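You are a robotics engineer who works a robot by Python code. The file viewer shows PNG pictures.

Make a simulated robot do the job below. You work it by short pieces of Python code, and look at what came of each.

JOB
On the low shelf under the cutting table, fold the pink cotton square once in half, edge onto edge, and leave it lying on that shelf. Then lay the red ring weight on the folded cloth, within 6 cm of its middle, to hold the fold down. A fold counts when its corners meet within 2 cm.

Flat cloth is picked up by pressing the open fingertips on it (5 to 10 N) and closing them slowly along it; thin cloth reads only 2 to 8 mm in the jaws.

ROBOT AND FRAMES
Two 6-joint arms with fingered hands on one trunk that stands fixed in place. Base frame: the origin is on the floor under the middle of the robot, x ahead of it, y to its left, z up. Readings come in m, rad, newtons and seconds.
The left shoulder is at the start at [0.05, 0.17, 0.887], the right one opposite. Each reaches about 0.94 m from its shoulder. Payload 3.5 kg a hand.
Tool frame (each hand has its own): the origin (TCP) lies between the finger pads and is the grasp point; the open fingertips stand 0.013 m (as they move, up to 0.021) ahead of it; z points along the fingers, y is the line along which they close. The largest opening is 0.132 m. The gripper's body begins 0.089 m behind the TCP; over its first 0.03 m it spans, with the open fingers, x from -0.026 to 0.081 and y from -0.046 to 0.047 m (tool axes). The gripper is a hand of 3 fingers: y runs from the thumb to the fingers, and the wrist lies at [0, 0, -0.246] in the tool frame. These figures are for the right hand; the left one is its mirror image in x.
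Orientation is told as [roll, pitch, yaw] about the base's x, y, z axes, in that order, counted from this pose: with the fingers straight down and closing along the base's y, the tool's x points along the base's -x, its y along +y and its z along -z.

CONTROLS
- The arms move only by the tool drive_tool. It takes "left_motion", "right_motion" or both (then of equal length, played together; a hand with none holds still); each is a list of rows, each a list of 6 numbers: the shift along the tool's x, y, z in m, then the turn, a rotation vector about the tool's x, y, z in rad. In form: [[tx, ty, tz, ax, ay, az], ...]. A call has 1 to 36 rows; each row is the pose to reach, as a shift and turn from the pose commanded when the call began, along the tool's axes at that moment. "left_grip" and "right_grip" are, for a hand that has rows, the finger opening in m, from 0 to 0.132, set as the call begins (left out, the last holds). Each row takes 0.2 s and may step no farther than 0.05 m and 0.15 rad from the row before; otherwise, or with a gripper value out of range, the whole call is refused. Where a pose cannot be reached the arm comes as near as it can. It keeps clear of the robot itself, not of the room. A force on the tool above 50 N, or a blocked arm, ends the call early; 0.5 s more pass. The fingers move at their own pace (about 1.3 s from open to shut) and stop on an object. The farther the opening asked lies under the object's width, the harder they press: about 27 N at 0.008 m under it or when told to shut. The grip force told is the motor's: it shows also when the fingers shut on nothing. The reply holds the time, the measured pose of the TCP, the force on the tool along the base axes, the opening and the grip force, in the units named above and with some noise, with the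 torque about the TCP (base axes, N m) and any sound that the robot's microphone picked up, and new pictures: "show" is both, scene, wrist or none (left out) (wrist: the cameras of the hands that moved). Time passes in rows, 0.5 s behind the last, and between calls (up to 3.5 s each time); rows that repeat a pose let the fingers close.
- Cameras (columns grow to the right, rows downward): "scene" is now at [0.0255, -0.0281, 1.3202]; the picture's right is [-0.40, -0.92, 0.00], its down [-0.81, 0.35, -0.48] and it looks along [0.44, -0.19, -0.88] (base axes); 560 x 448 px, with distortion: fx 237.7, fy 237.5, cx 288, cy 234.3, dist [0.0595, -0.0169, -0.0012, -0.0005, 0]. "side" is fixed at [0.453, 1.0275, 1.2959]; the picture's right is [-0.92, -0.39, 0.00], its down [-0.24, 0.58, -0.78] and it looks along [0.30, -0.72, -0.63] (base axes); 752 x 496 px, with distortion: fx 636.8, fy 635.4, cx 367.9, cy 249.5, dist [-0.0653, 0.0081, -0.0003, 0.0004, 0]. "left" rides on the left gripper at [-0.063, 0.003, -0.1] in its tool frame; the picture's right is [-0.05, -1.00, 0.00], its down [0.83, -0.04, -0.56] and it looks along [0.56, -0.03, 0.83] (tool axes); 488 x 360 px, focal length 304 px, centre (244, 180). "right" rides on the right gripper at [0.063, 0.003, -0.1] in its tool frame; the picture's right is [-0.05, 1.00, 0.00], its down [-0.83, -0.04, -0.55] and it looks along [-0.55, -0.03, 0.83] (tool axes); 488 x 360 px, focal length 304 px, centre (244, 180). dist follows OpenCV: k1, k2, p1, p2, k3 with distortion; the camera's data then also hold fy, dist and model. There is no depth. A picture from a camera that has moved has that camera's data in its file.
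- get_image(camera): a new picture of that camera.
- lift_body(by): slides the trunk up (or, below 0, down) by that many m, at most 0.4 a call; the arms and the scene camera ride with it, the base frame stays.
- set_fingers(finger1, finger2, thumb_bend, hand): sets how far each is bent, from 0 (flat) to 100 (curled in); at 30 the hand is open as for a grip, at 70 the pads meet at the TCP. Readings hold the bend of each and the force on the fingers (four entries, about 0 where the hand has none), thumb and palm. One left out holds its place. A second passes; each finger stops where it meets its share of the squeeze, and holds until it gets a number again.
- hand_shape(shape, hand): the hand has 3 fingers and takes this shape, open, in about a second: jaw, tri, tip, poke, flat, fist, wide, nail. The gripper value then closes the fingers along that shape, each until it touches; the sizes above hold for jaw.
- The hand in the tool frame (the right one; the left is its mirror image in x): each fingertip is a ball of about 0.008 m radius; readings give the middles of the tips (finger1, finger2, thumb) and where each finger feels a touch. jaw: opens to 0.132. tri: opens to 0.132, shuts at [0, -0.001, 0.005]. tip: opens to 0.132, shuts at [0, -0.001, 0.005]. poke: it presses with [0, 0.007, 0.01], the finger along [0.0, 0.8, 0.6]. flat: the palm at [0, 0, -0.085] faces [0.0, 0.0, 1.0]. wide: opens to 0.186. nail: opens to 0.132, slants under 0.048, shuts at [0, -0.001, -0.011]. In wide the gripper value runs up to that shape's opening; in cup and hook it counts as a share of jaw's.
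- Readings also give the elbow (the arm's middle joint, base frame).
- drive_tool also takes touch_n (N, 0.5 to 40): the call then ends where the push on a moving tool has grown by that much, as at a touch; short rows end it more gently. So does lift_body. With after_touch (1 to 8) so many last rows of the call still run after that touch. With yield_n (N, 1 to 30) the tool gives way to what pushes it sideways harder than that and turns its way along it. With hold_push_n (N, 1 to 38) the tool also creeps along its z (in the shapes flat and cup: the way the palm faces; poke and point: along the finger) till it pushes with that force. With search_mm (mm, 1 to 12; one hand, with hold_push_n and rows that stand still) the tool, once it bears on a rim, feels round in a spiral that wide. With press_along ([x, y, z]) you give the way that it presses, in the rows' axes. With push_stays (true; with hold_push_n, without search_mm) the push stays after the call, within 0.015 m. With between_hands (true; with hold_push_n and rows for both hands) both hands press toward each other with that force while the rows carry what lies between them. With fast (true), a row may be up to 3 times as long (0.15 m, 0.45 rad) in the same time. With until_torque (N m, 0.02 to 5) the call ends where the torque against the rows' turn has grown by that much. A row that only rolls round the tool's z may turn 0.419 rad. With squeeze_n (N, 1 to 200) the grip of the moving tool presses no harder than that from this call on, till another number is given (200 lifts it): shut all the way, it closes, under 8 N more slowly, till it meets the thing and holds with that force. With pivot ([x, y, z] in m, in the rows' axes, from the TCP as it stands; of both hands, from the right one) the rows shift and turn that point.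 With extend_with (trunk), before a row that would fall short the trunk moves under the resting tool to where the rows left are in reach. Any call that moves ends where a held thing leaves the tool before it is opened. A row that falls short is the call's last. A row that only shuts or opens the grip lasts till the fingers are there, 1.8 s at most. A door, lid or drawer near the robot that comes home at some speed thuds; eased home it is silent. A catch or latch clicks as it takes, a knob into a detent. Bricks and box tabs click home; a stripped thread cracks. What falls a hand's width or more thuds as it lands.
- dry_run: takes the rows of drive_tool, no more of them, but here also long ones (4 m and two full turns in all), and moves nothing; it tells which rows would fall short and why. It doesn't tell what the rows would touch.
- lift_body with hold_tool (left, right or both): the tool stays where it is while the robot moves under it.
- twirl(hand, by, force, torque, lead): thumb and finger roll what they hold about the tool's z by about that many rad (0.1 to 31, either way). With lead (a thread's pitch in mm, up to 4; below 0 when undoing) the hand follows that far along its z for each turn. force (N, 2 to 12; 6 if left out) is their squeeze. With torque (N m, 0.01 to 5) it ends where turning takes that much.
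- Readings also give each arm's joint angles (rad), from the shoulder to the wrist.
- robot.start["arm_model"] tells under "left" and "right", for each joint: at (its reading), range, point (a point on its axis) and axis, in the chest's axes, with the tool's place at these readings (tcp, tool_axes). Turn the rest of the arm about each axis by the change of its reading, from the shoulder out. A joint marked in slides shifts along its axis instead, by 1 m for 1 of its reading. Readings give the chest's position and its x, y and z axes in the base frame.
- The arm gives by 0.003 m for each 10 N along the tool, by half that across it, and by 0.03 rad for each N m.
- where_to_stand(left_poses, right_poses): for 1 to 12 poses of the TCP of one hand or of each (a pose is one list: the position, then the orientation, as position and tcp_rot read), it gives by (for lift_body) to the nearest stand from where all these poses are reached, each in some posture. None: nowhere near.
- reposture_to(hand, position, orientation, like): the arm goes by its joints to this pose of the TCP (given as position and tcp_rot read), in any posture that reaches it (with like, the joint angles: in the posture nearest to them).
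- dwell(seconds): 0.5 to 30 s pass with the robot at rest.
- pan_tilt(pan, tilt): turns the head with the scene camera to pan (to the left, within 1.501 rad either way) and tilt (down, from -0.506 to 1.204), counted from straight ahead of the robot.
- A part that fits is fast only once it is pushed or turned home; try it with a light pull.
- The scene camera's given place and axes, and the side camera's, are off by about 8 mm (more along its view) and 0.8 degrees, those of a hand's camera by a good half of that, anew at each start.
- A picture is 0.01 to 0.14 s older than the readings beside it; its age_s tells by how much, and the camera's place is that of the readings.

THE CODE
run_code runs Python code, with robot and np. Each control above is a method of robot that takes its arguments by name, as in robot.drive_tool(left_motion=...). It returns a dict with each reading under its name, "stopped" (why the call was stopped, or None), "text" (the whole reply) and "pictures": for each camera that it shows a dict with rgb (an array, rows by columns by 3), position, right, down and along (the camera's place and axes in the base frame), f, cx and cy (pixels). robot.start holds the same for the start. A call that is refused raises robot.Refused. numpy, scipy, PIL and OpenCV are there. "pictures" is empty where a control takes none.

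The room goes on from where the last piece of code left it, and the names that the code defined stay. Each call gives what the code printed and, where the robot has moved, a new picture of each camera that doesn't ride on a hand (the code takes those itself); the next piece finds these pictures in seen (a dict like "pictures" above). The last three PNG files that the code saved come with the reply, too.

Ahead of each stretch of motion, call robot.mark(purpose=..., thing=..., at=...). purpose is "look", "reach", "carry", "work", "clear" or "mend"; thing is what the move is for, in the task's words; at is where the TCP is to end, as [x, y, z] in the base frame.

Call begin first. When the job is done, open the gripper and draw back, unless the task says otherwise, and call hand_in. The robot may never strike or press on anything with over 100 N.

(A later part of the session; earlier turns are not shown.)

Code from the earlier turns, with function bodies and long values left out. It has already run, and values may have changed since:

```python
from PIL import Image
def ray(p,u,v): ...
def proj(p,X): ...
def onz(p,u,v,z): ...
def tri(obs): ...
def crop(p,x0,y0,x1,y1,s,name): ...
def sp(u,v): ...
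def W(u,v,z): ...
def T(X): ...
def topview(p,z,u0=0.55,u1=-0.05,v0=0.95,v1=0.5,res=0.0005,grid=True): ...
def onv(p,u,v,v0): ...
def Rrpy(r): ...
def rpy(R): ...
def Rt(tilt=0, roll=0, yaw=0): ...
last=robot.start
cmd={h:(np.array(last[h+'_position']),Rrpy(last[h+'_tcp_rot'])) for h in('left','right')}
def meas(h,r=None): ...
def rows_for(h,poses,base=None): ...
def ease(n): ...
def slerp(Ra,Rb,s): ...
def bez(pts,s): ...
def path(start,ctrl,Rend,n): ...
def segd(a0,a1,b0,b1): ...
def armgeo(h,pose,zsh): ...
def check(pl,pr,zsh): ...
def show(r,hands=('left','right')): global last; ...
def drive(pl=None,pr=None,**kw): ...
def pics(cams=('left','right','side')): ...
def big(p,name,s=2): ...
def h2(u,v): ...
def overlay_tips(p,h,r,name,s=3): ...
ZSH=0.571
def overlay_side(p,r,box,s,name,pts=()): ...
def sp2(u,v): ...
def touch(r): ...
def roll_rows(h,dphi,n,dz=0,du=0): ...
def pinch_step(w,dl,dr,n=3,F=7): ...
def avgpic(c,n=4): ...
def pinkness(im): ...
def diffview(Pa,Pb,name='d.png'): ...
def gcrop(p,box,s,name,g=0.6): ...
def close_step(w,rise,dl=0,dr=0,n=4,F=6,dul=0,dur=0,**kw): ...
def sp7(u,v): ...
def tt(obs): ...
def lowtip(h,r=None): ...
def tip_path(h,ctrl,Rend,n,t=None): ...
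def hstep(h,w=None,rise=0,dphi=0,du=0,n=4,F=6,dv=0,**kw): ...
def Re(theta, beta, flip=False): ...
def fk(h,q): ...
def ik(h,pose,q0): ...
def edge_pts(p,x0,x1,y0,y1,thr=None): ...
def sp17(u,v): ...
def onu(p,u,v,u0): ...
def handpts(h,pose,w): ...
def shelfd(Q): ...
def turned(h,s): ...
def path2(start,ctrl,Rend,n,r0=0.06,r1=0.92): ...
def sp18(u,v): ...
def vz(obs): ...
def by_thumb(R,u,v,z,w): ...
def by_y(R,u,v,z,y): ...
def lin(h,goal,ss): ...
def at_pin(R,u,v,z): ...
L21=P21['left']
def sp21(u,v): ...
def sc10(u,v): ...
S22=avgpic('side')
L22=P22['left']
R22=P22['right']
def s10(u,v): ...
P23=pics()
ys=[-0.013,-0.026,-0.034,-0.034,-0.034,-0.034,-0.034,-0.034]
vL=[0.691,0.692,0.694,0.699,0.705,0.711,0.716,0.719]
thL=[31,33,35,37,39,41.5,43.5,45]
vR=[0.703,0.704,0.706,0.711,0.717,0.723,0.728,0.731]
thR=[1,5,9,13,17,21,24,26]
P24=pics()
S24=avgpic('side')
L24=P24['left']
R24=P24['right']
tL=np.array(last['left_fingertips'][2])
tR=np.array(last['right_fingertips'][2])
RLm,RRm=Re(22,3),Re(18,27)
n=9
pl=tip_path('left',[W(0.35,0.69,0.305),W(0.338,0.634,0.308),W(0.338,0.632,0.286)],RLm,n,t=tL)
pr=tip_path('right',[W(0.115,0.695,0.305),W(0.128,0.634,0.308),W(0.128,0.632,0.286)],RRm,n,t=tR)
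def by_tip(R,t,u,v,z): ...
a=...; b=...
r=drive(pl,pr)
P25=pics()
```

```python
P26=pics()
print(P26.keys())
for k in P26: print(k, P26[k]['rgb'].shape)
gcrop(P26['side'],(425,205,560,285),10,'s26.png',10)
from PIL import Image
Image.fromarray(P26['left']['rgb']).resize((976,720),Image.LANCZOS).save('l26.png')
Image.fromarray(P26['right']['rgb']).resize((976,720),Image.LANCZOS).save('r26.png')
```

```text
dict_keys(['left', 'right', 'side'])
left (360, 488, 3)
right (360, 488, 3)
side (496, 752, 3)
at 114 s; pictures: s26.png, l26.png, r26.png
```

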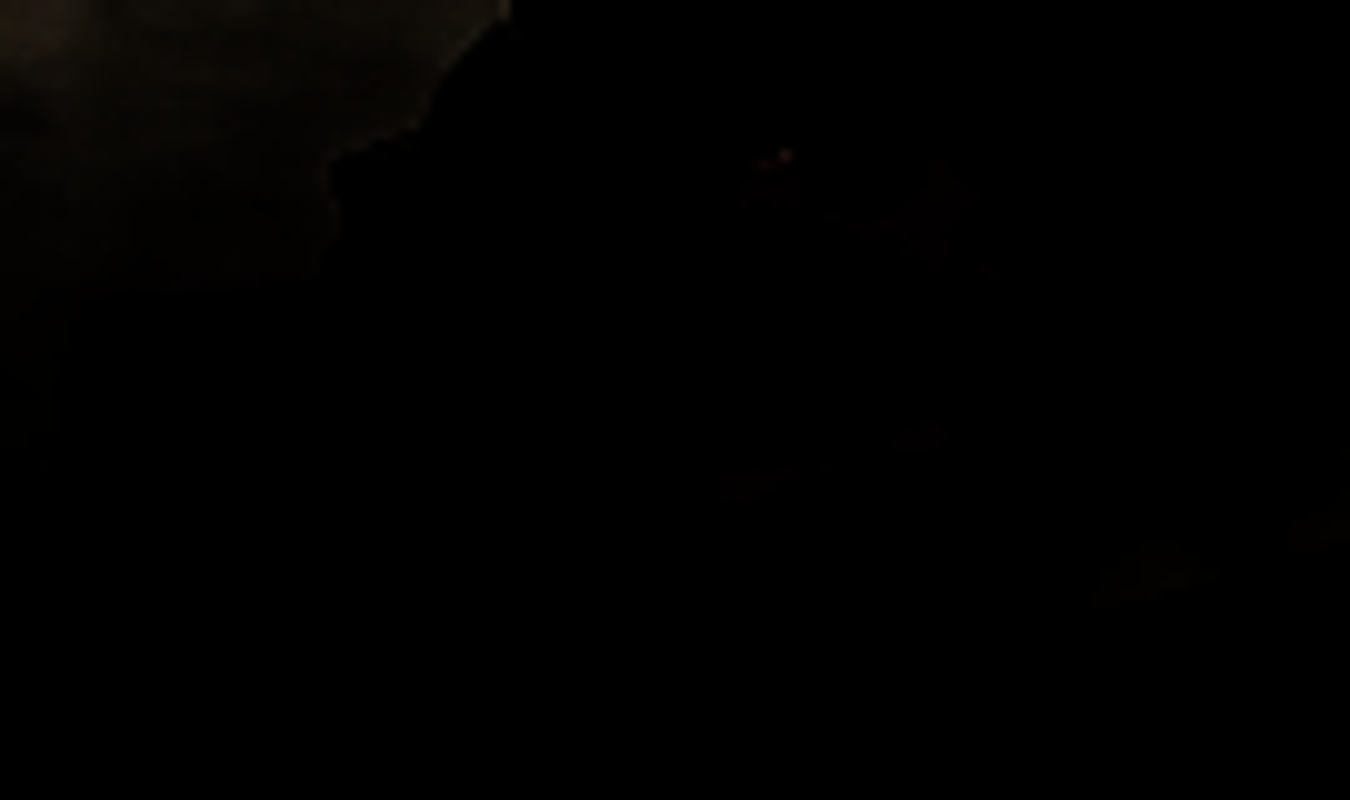

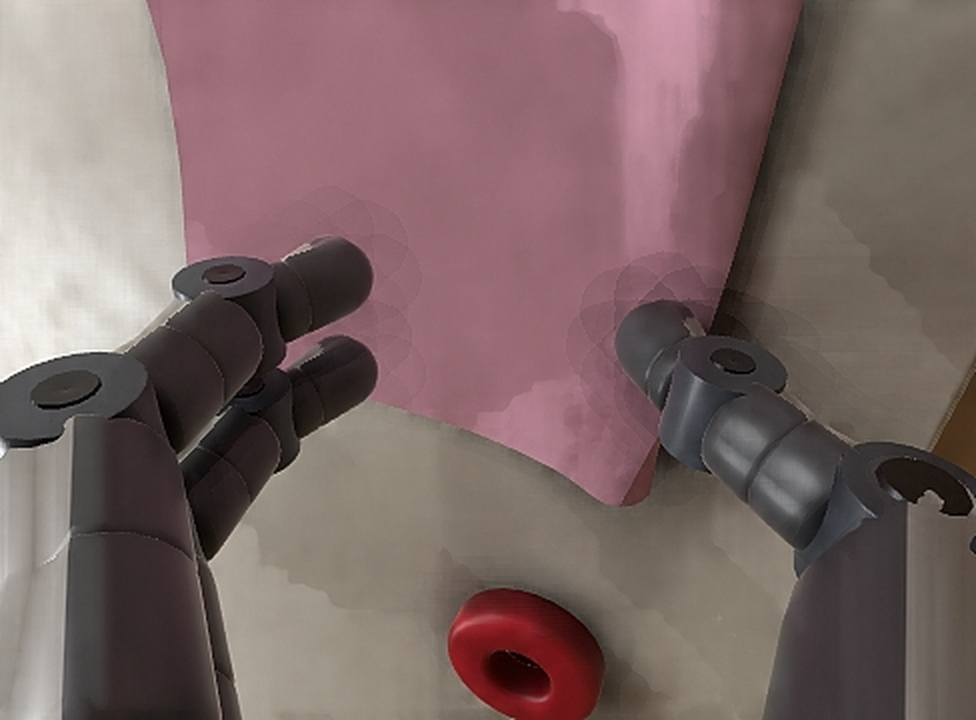

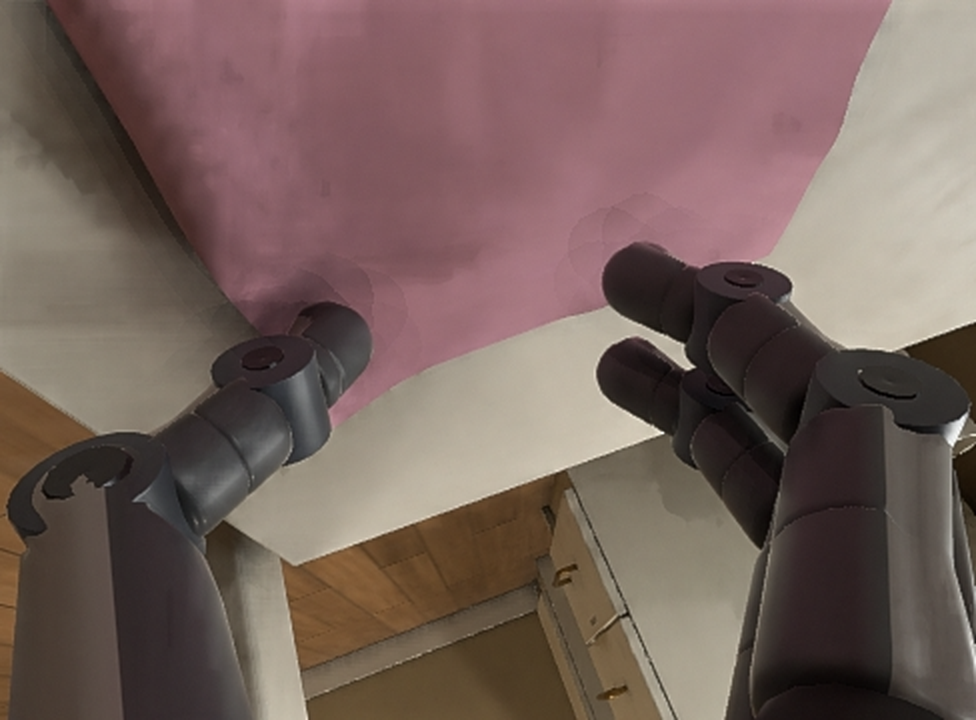

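```python
gcrop(P26['side'],(425,205,560,285),10,'s26.png')
a=topview(P26['left'],0.270,0.52,0.0,0.82,0.53,0.0005)
b=topview(P26['right'],0.270,0.52,0.0,0.82,0.53,0.0005)
Image.fromarray(np.vstack([a,b])).save('tv.png')
Image.fromarray(P26['side']['rgb']).resize((1504,992),Image.LANCZOS).save('side.png')
```

```text
at 114 s; pictures: s26.png, tv.png, side.png
```

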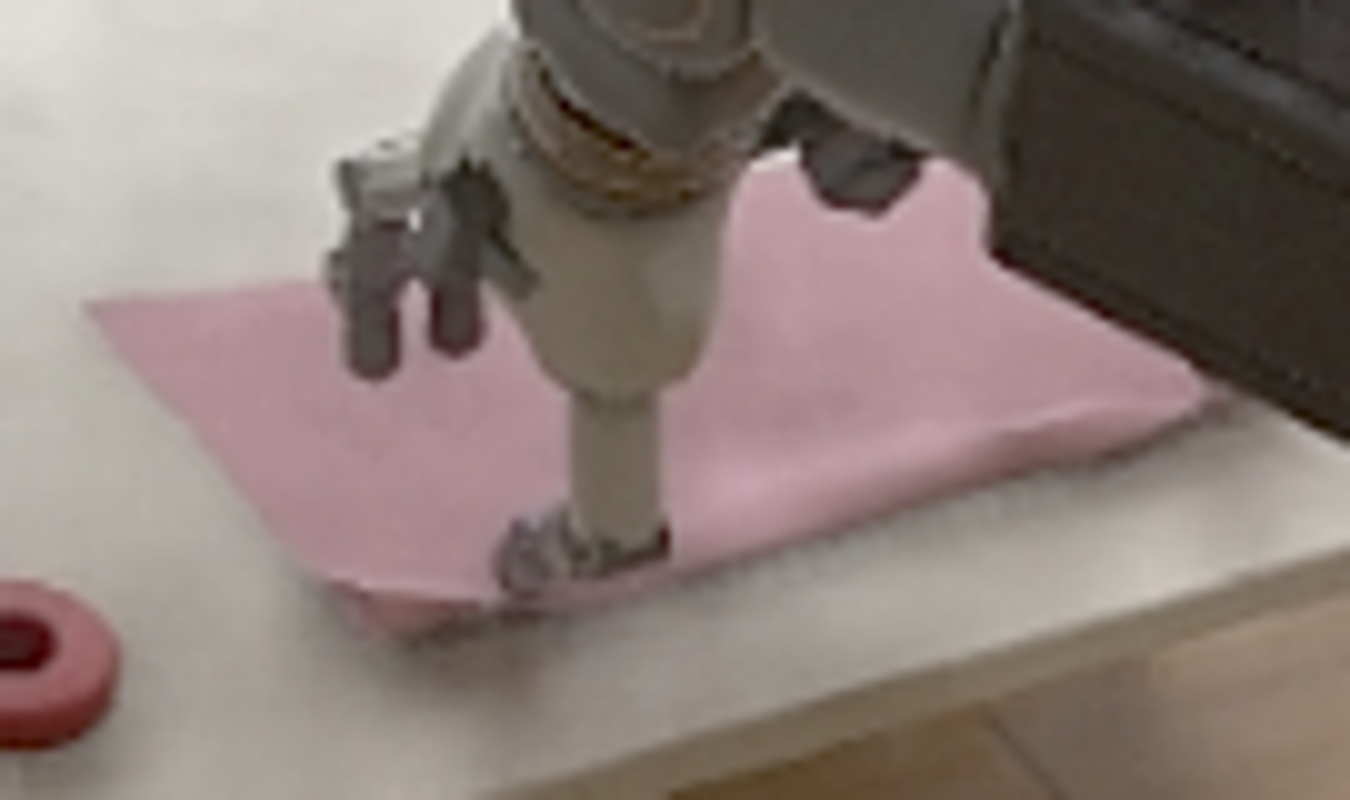

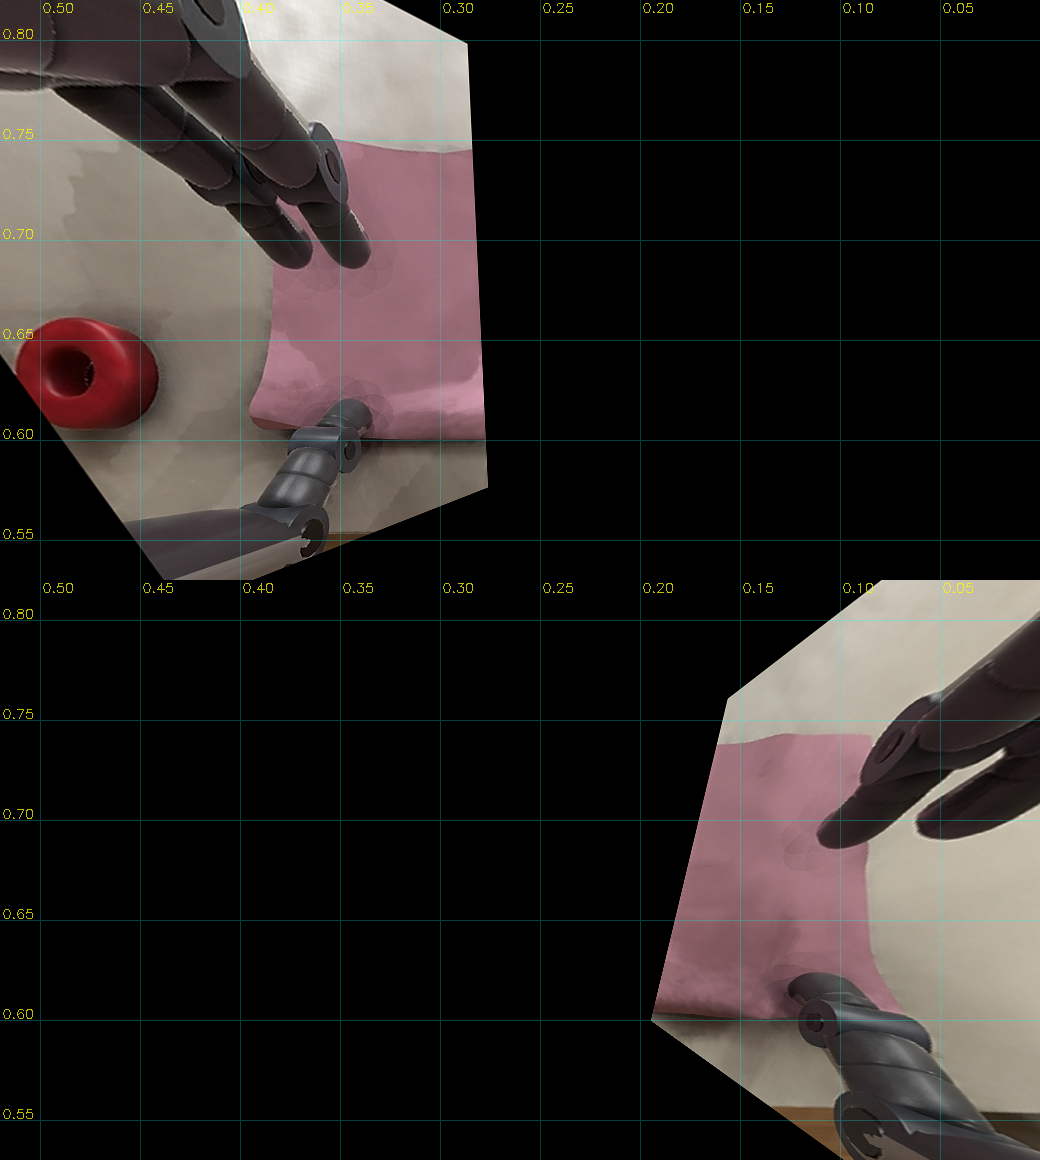

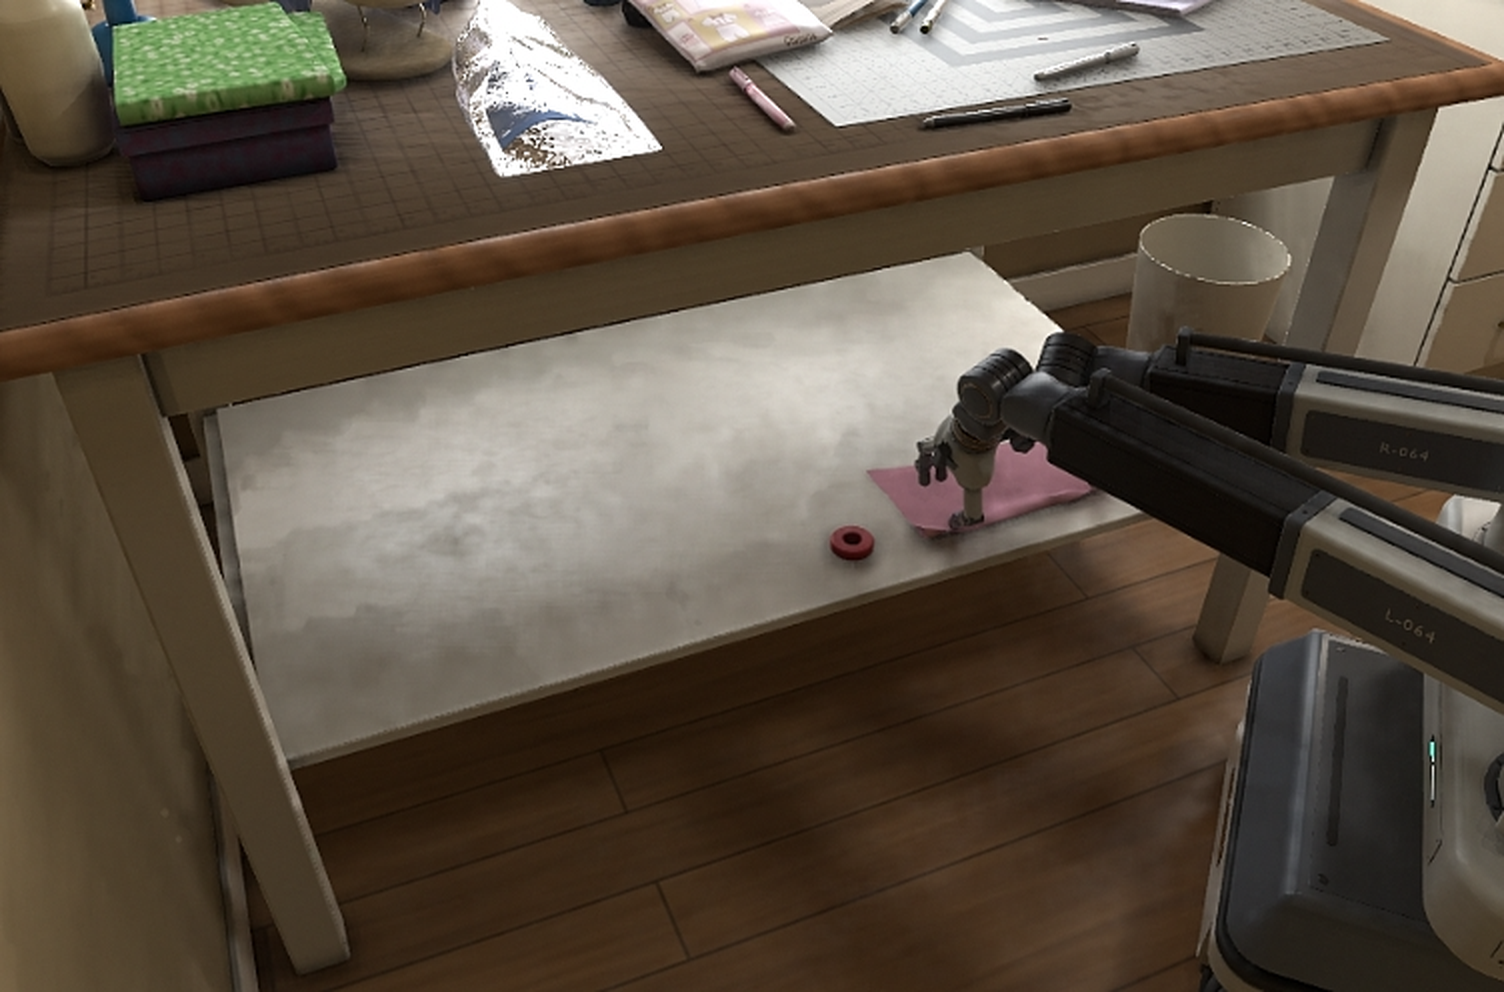

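```python
A26={c:avgpic(c,6) for c in('left','right','side')}
def tvs(p,u0,u1,res=0.0004): return topview(p,0.269,u0,u1,0.80,0.57,res)
print([k for k in ['L21','L22','L24','R22','R24','S22','S24','P21','P22','P23','P24','P25'] if k in globals()])
Image.fromarray(np.hstack([tvs(L22,0.44,0.26),tvs(L24,0.44,0.26),tvs(A26['left'],0.44,0.26)])).save('a.png')
Image.fromarray(np.hstack([tvs(R22,0.22,0.04),tvs(R24,0.22,0.04),tvs(A26['right'],0.22,0.04)])).save('b.png')
Image.fromarray(np.hstack([tvs(S22,0.44,0.20,0.0005),tvs(S24,0.44,0.20,0.0005),tvs(A26['side'],0.44,0.20,0.0005)])).save('c.png')
```

```text
['L21', 'L22', 'L24', 'R22', 'R24', 'S22', 'S24', 'P21', 'P22', 'P23', 'P24', 'P25']
at 114 s; pictures: a.png, b.png, c.png
```

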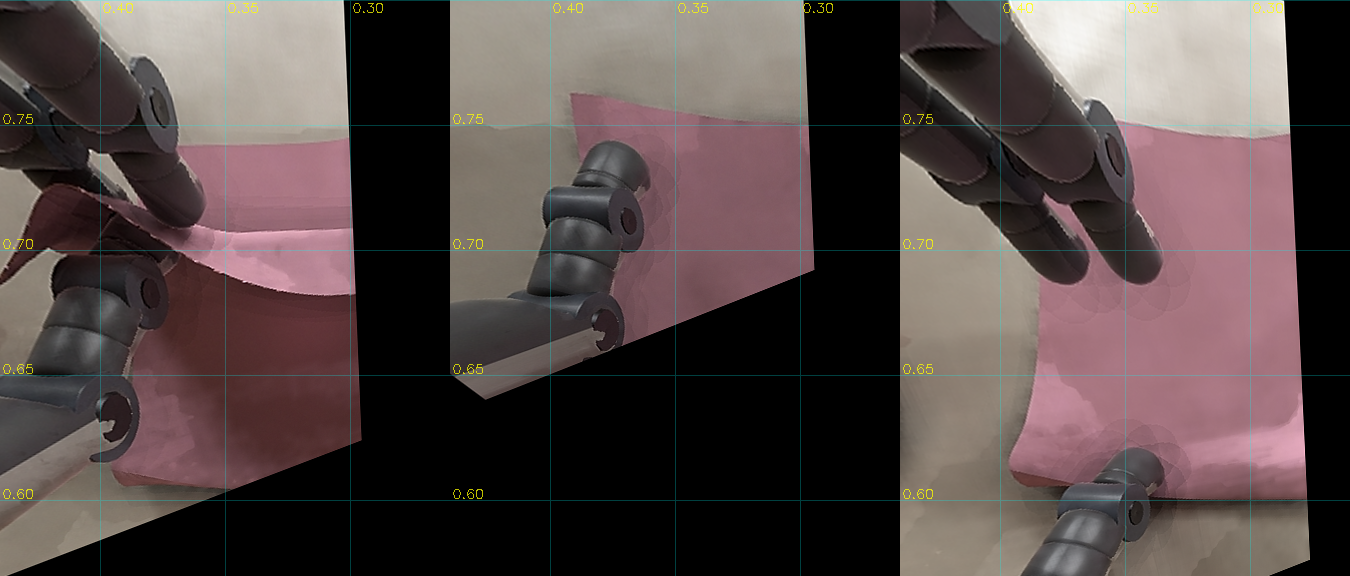

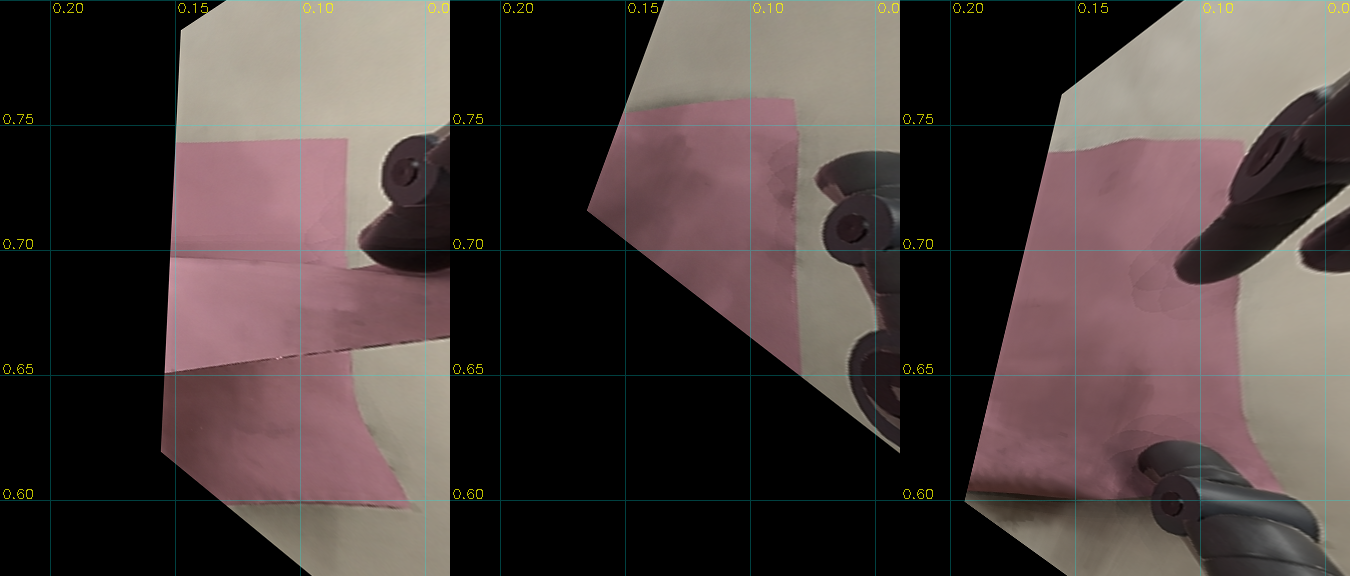

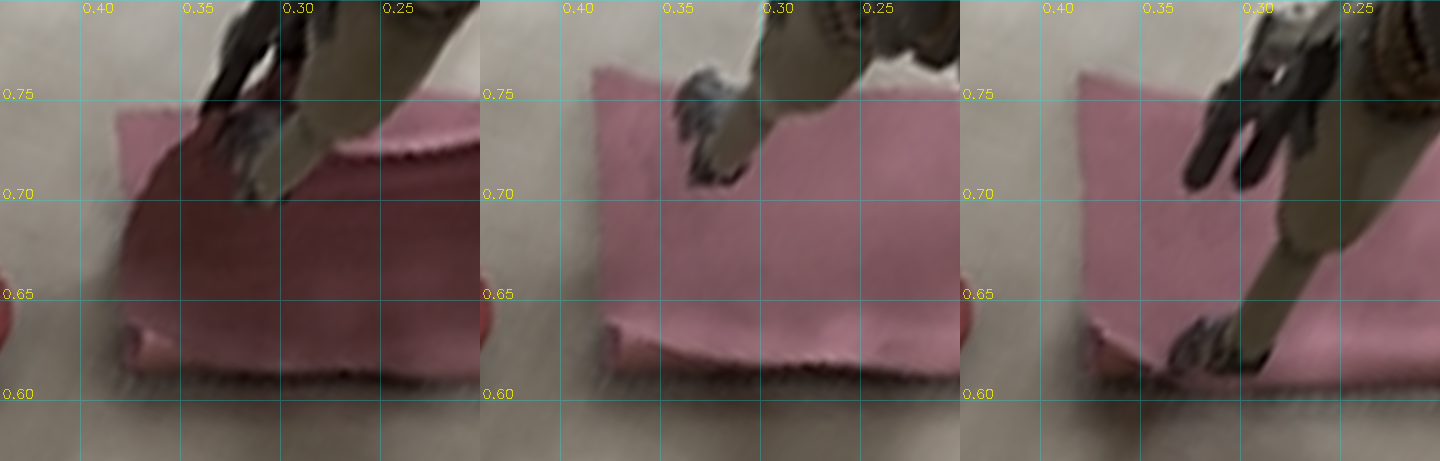

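```python
gcrop(A26['left'],(230,170,370,280),9,'a.png',0.8)
gcrop(A26['side'],(445,245,495,280),26,'b.png',0.7)
gcrop(S24,(445,245,495,280),26,'c.png',0.7)
```

```text
at 114 s; pictures: a.png, b.png, c.png
```

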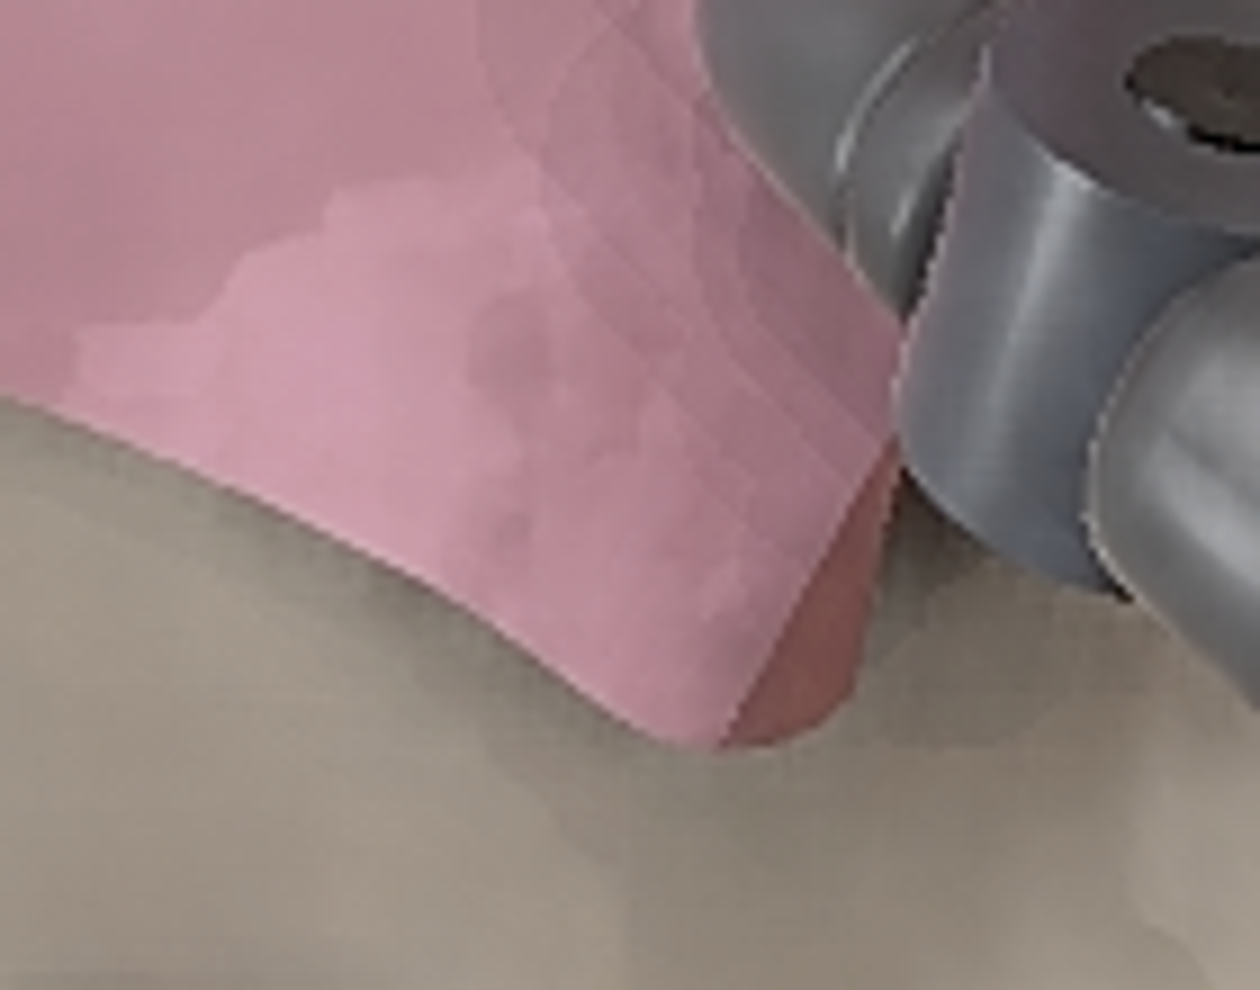

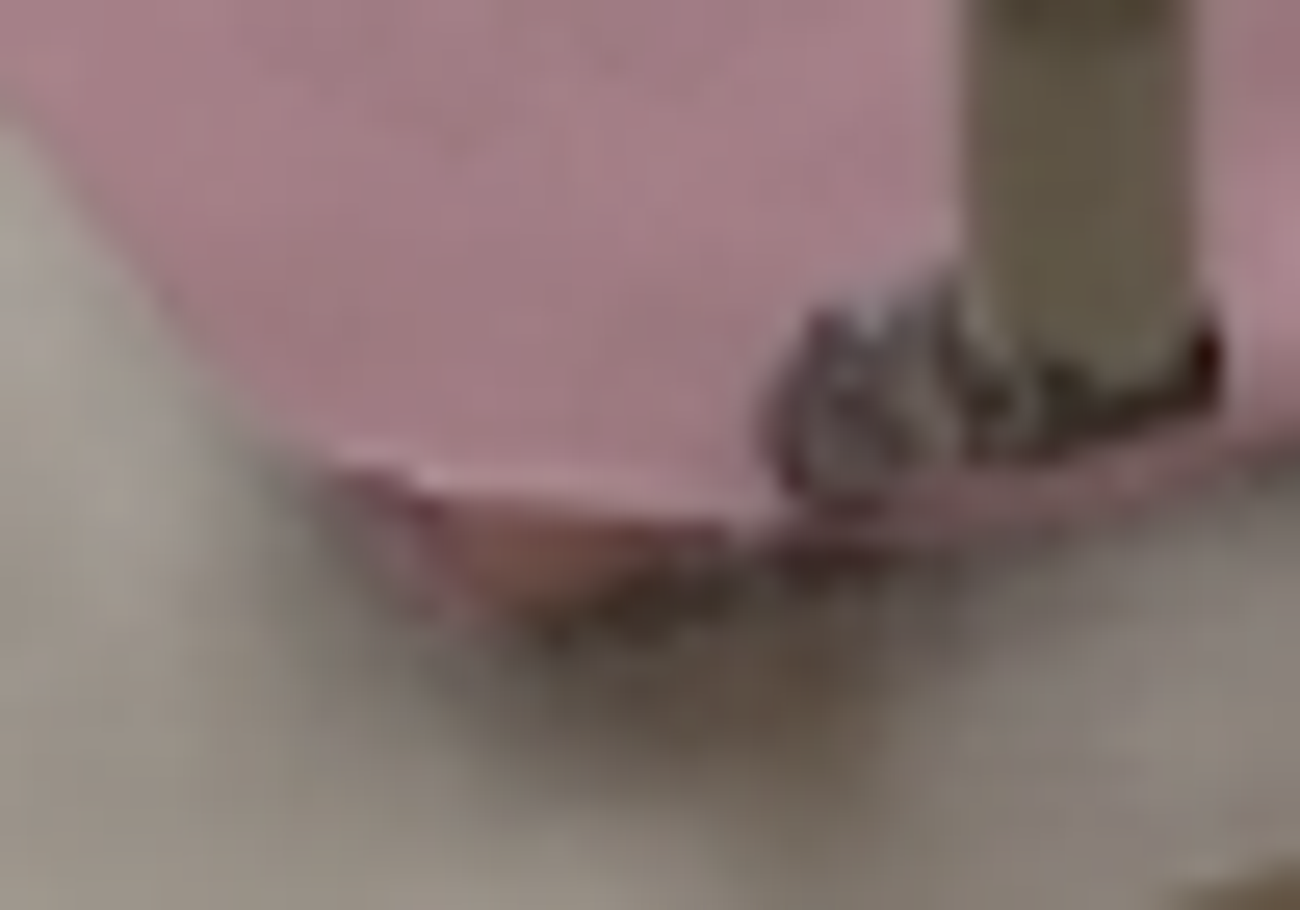

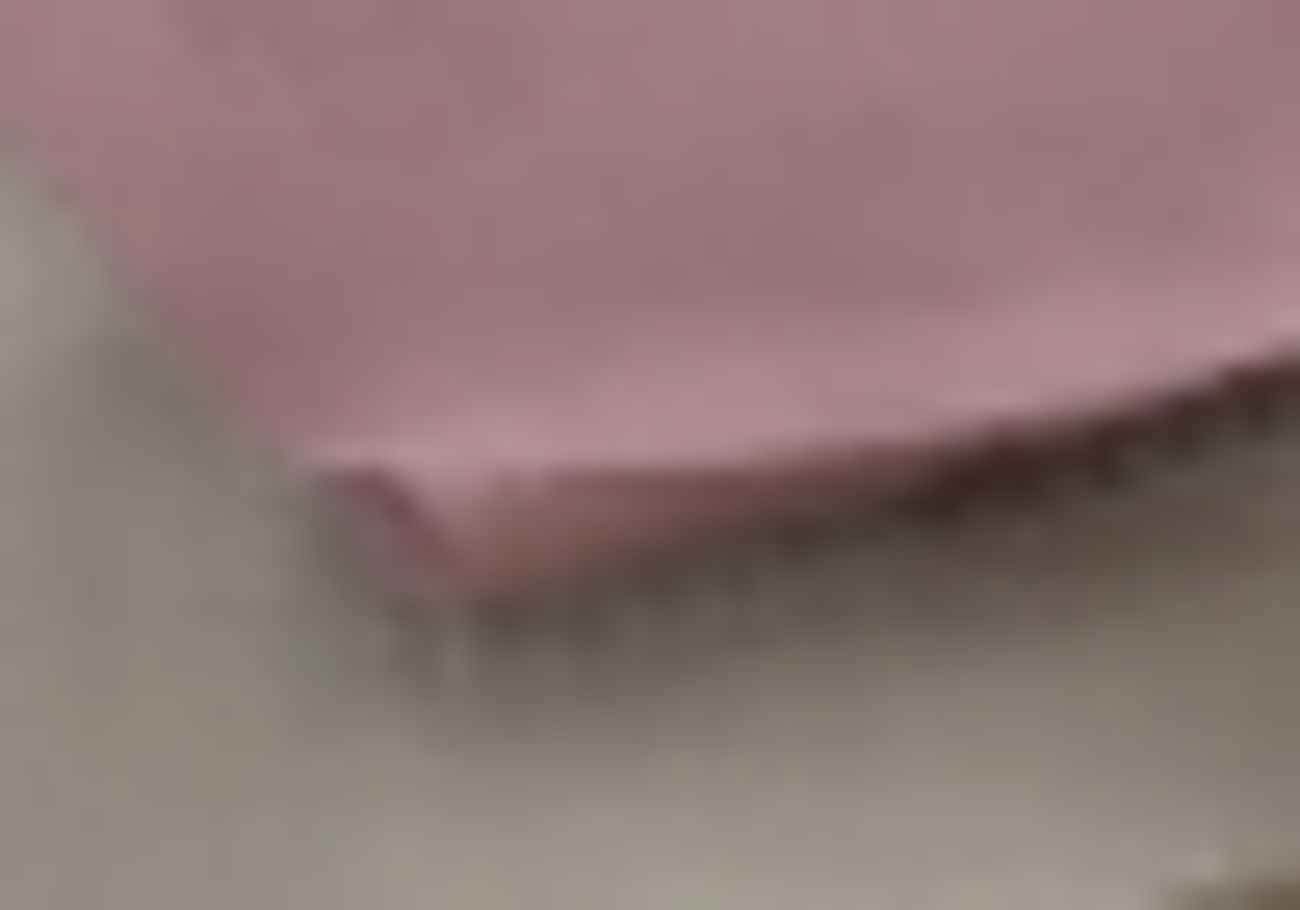

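```python
def c9(u,v): return (230+(u+.5)/9-.5,170+(v+.5)/9-.5)
def c26(u,v): return (445+(u+.5)/26-.5,245+(v+.5)/26-.5)
for a,b in [((720,745),(400,470)),((720,745),(430,500)),((855,695),(500,600)),((855,695),(480,570)),((640,725),(330,460))]:
    print(tt([(A26['left'],*c9(*a)),(A26['side'],*c26(*b))]))
print(T(onz(A26['side'],*s10(82,303),0.268)), T(onz(A26['side'],*s10(112,348),0.268)))
for u in (0.375,0.38,0.385):
    print(u,[np.round(T(onu(A26['side'],*c26(*b),u)),4) for b in [(130,270),(250,410),(330,460),(400,470),(430,500),(500,600),(440,610)]])
print(T(A26['left']['position']), tL,tR, T(cmd['left'][0]+cmd['left'][1]@tL))
```

```text
(array([0.3812, 0.6132, 0.2879]), array([0.0027, 0.0027]))
(array([0.3804, 0.6117, 0.2869]), array([0.0007, 0.0007]))
(array([0.3779, 0.6043, 0.281 ]), array([0.0012, 0.0012]))
(array([0.3781, 0.6056, 0.2825]), array([0.0005, 0.0005]))
(array([0.3848, 0.6184, 0.2852]), array([0.0037, 0.0037]))
[0.3797 0.7651 0.268 ] [0.3813 0.7447 0.268 ]
0.375 [array([ 0.7453, -0.2149,  0.263 ]), array([ 0.7279, -0.1975,  0.264 ]), array([ 0.7171, -0.1868,  0.2695]), array([ 0.7083, -0.178 ,  0.2778]), array([ 0.7042, -0.1739,  0.2786]), array([ 0.6943, -0.164 ,  0.2771]), array([ 0.7014, -0.1711,  0.2679])]
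0.38 [array([ 0.7431, -0.2057,  0.2707]), array([ 0.7258, -0.1884,  0.2717]), array([ 0.7151, -0.1777,  0.2771]), array([ 0.7064, -0.169 ,  0.2854]), array([ 0.7023, -0.1649,  0.2862]), array([ 0.6925, -0.1551,  0.2847]), array([ 0.6995, -0.1621,  0.2756])]
0.385 [array([ 0.7409, -0.1964,  0.2784]), array([ 0.7238, -0.1793,  0.2794]), array([ 0.7132, -0.1687,  0.2847]), array([ 0.7045, -0.16  ,  0.293 ]), array([ 0.7005, -0.156 ,  0.2937]), array([ 0.6907, -0.1463,  0.2922]), array([ 0.6977, -0.1532,  0.2832])]
[0.2804 0.6051 0.3975] [-0.0006 -0.0346  0.0039] [ 0.001  -0.0339  0.004 ] [0.338  0.612  0.2815]
at 114 s; pictures: none, as the robot has not moved
```

```python
RL=cmd['left'][1]
goal=by_tip(RL,tL,0.374,0.622,0.2802)
robot.mark(purpose='mend',thing='pink cotton square',at=list(map(float,goal[0])))
p1=tip_path('left',[W(0.338,0.614,0.300),W(0.366,0.648,0.304),W(0.374,0.645,0.2835)],RL,7,tL)
p2=[by_tip(RL,tL,0.374,v,z) for v,z in [(0.641,0.2806),(0.636,0.2802),(0.631,0.2802),(0.626,0.2802),(0.622,0.2802)]]
for p in p1+p2: print(T(p[0]+p[1]@tL))
print(check(p1[-1],cmd['right'],ZSH))
r=drive(p1+p2,None); show(r); touch(r)
A27={c:avgpic(c,4) for c in('left','right','side')}
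gcrop(A27['side'],(425,205,560,285),10,'s.png')
Image.fromarray(A27['left']['rgb']).resize((976,720),Image.LANCZOS).save('l.png')
Image.fromarray(np.hstack([tvs(A27['side'],0.44,0.20,0.0005),tvs(A27['left'],0.44,0.26,0.0005),tvs(A27['right'],0.22,0.04,0.0005)])).save('c.png')
```

```text
[0.3388 0.6135 0.2866]
[0.3422 0.6181 0.2922]
[0.3489 0.6259 0.2963]
[0.3573 0.6347 0.2971]
[0.3654 0.6417 0.2942]
[0.3711 0.6449 0.2889]
[0.374  0.645  0.2835]
[0.374  0.641  0.2806]
[0.374  0.636  0.2802]
[0.374  0.631  0.2802]
[0.374  0.626  0.2802]
[0.374  0.622  0.2802]
left L=0.709 apron=0.100 leg=0.372 | right L=0.538 apron=0.114 leg=0.163 | arms 0.140
t 115.0 stopped None chest [0.0005, -0.0007, 0.5705]
left uvz [0.3628 0.6679 0.3129] cmd err [-0.012   0.0152  0.0162] roterr [ 0.0005 -0.0044 -0.0012] F [ 0.3536  0.3536 -0.7   ] Tq [0.     0.0283 0.    ] w 0.05 gf 0.1 ff [0.1, 0.0, 0.0, 0.1, 0.0, 0.0]
    tips [[(0.3509), (0.6997), (0.3205)], [(0.374), (0.7005), (0.3201)], [(0.362), (0.6372), (0.2964)]] tool [[-0.0116, 0.0324, 0.0055], [0.0115, 0.033, 0.0049], [-0.0006, -0.0346, 0.0039]]
right uvz [0.1294 0.6477 0.2947] cmd err [ 0.0005  0.0007 -0.0011] roterr [-0.0044  0.0028 -0.0028] F [-0.0707 -0.0707 -0.1   ] Tq [ 0.0071 -0.0071  0.    ] w 0.0497 gf 0.1 ff [0.1, 0.1, 0.0, 0.0, 0.0, 0.0]
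    tips [[(0.138), (0.6825), (0.2963)], [(0.1161), (0.6783), (0.3061)], [(0.1286), (0.6168), (0.2803)]] tool [[0.012, 0.0335, 0.0044], [-0.0123, 0.0327, 0.0048], [0.001, -0.0339, 0.004]]
left hand out of reach, approached as far as the arm can: row 5 (row 5: joint 3 at its end (1 is at the shoulder); short by 0.007 m and 0.0 rad)
at 115 s; pictures: scene, side, s.png, l.png, c.png
```

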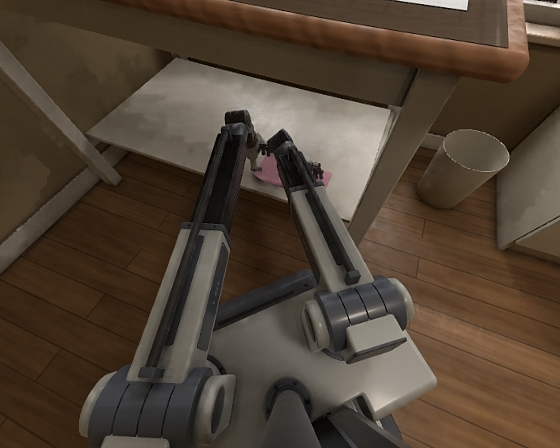

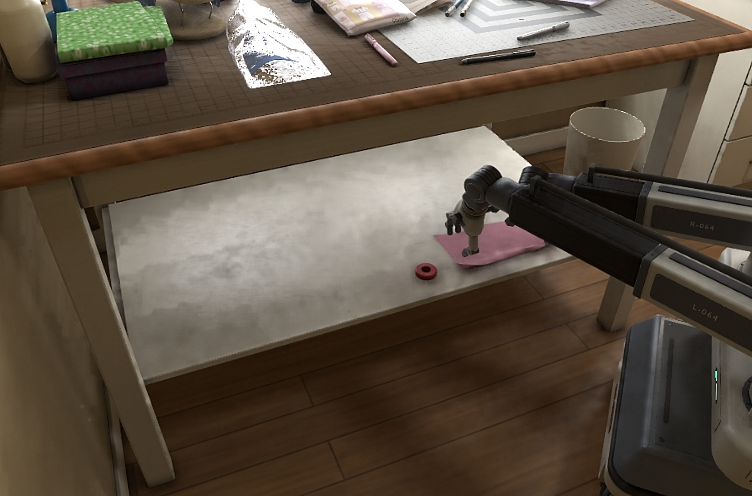

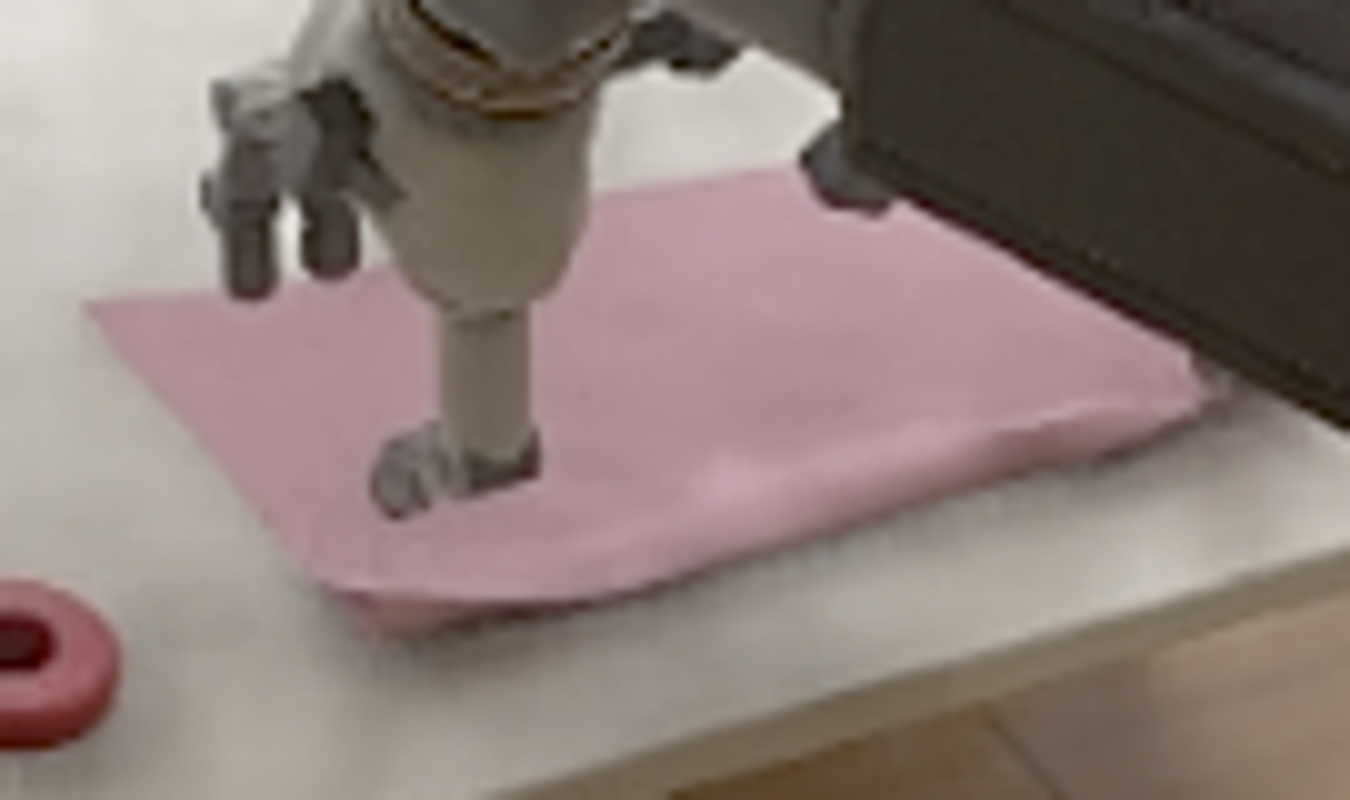

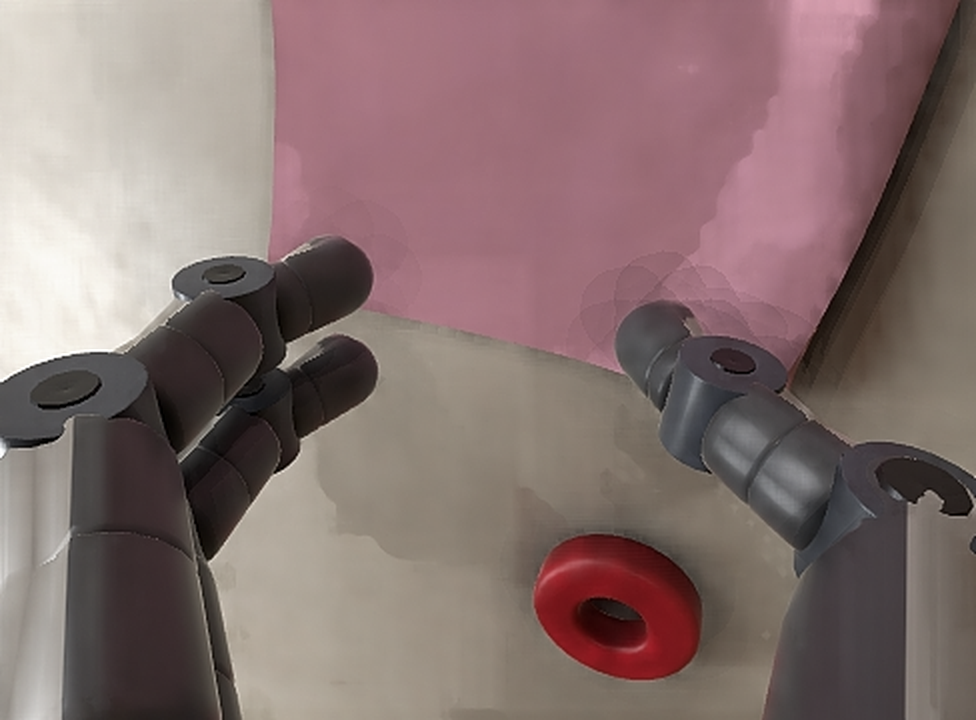

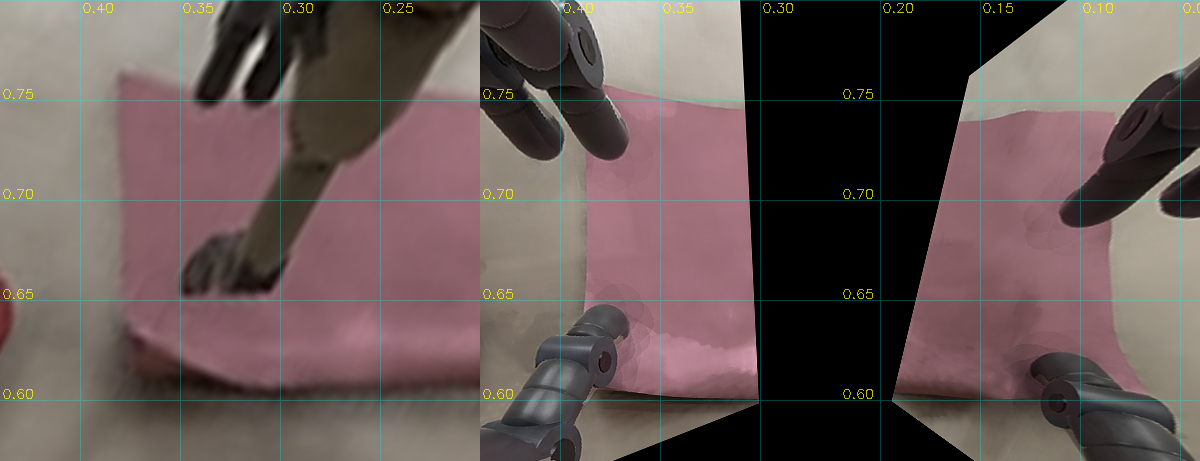

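```python
cmd['left']=meas('left',r)
RL=Re(25,-3)
p1=tip_path('left',[W(0.372,0.643,0.296),W(0.374,0.644,0.2865)],RL,4,tL)
chk=[check(p,cmd['right'],ZSH) for p in p1]
for p,c in zip(p1,chk): print(T(p[0]+p[1]@tL),c)
p2=[by_tip(RL,tL,0.374,v,z) for v,z in [(0.642,0.2825),(0.637,0.2804),(0.631,0.2802),(0.626,0.2802),(0.622,0.2802)]]
print([check(p,cmd['right'],ZSH)[:14] for p in p2])
d=robot.dry_run(left_motion=rows_for('left',p1+p2)); print(d['text'])
```

```text
[0.3657 0.6394 0.2958] left L=0.696 apron=0.091 leg=0.366 | right L=0.538 apron=0.114 leg=0.163 | arms 0.134
[0.37   0.6418 0.2937] left L=0.694 apron=0.093 leg=0.364 | right L=0.538 apron=0.114 leg=0.163 | arms 0.130
[0.3729 0.6434 0.29  ] left L=0.691 apron=0.098 leg=0.361 | right L=0.538 apron=0.114 leg=0.163 | arms 0.125
[0.374  0.644  0.2865] left L=0.688 apron=0.102 leg=0.358 | right L=0.538 apron=0.114 leg=0.163 | arms 0.121
['left L=0.686 a', 'left L=0.682 a', 'left L=0.676 a', 'left L=0.671 a', 'left L=0.667 a']
every row is in reach
left fingertips at the last pose, as now bent (base frame): [[0.739, -0.228, 0.307], [0.755, -0.21, 0.308], [0.704, -0.176, 0.28]]
at 115 s; pictures: scene, side
```

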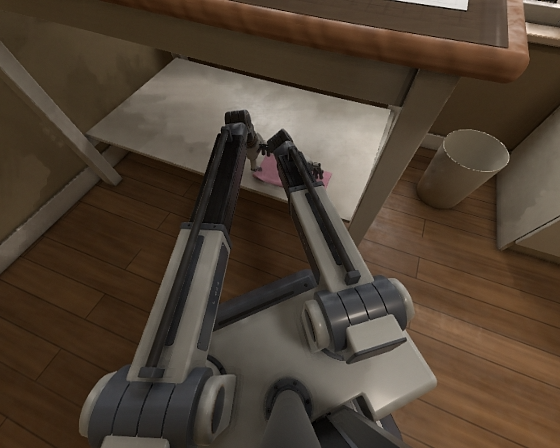

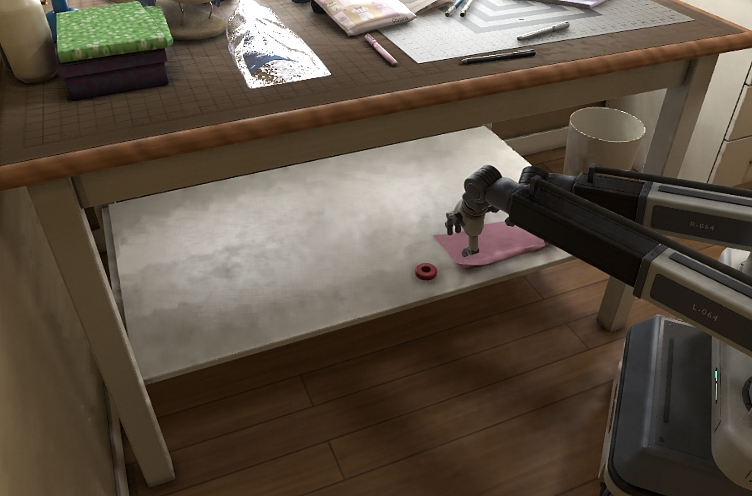

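```python
robot.mark(purpose='mend',thing='pink cotton square',at=list(map(float,p2[-1][0])))
r=drive(p1+p2,None); show(r); touch(r)
A28={c:avgpic(c,4) for c in('left','right','side')}
def views(A):
    gcrop(A['side'],(425,205,560,285),10,'s.png')
    Image.fromarray(A['left']['rgb']).resize((976,720),Image.LANCZOS).save('l.png')
    Image.fromarray(np.hstack([tvs(A['side'],0.44,0.14,0.0005),tvs(A['left'],0.44,0.26,0.0005),tvs(A['right'],0.22,0.04,0.0005)])).save('c.png')
views(A28)
```

```text
t 117.2 stopped None chest [0.0005, -0.0007, 0.5705]
left uvz [0.3749 0.6508 0.2977] cmd err [ 0.0005 -0.0009 -0.0007] roterr [-0.0052 -0.0033  0.0008] F [ 0.9192  0.495  -0.2   ] Tq [ 0.     -0.0283  0.02  ] w 0.05 gf 0.1 ff [0.1, 0.1, 0.1, 0.0, 0.0, 0.1]
    tips [[(0.3637), (0.6827), (0.3061)], [(0.3867), (0.6825), (0.3079)], [(0.3744), (0.6212), (0.2794)]] tool [[-0.0116, 0.0324, 0.0055], [0.0115, 0.033, 0.0049], [-0.0006, -0.0346, 0.0039]]
right uvz [0.1294 0.6477 0.2948] cmd err [ 0.0005  0.0007 -0.001 ] roterr [-0.0044  0.0028 -0.0028] F [ 0.     -0.1414  0.9   ] Tq [0.0212 0.0071 0.02  ] w 0.0497 gf 0.1 ff [0.0, 0.0, 0.1, 0.0, 0.0, 0.0]
    tips [[(0.138), (0.6825), (0.2964)], [(0.1161), (0.6783), (0.3062)], [(0.1286), (0.6168), (0.2804)]] tool [[0.012, 0.0335, 0.0044], [-0.0123, 0.0327, 0.0048], [0.001, -0.0339, 0.004]]
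at 117 s; pictures: scene, side, s.png, l.png, c.png
```

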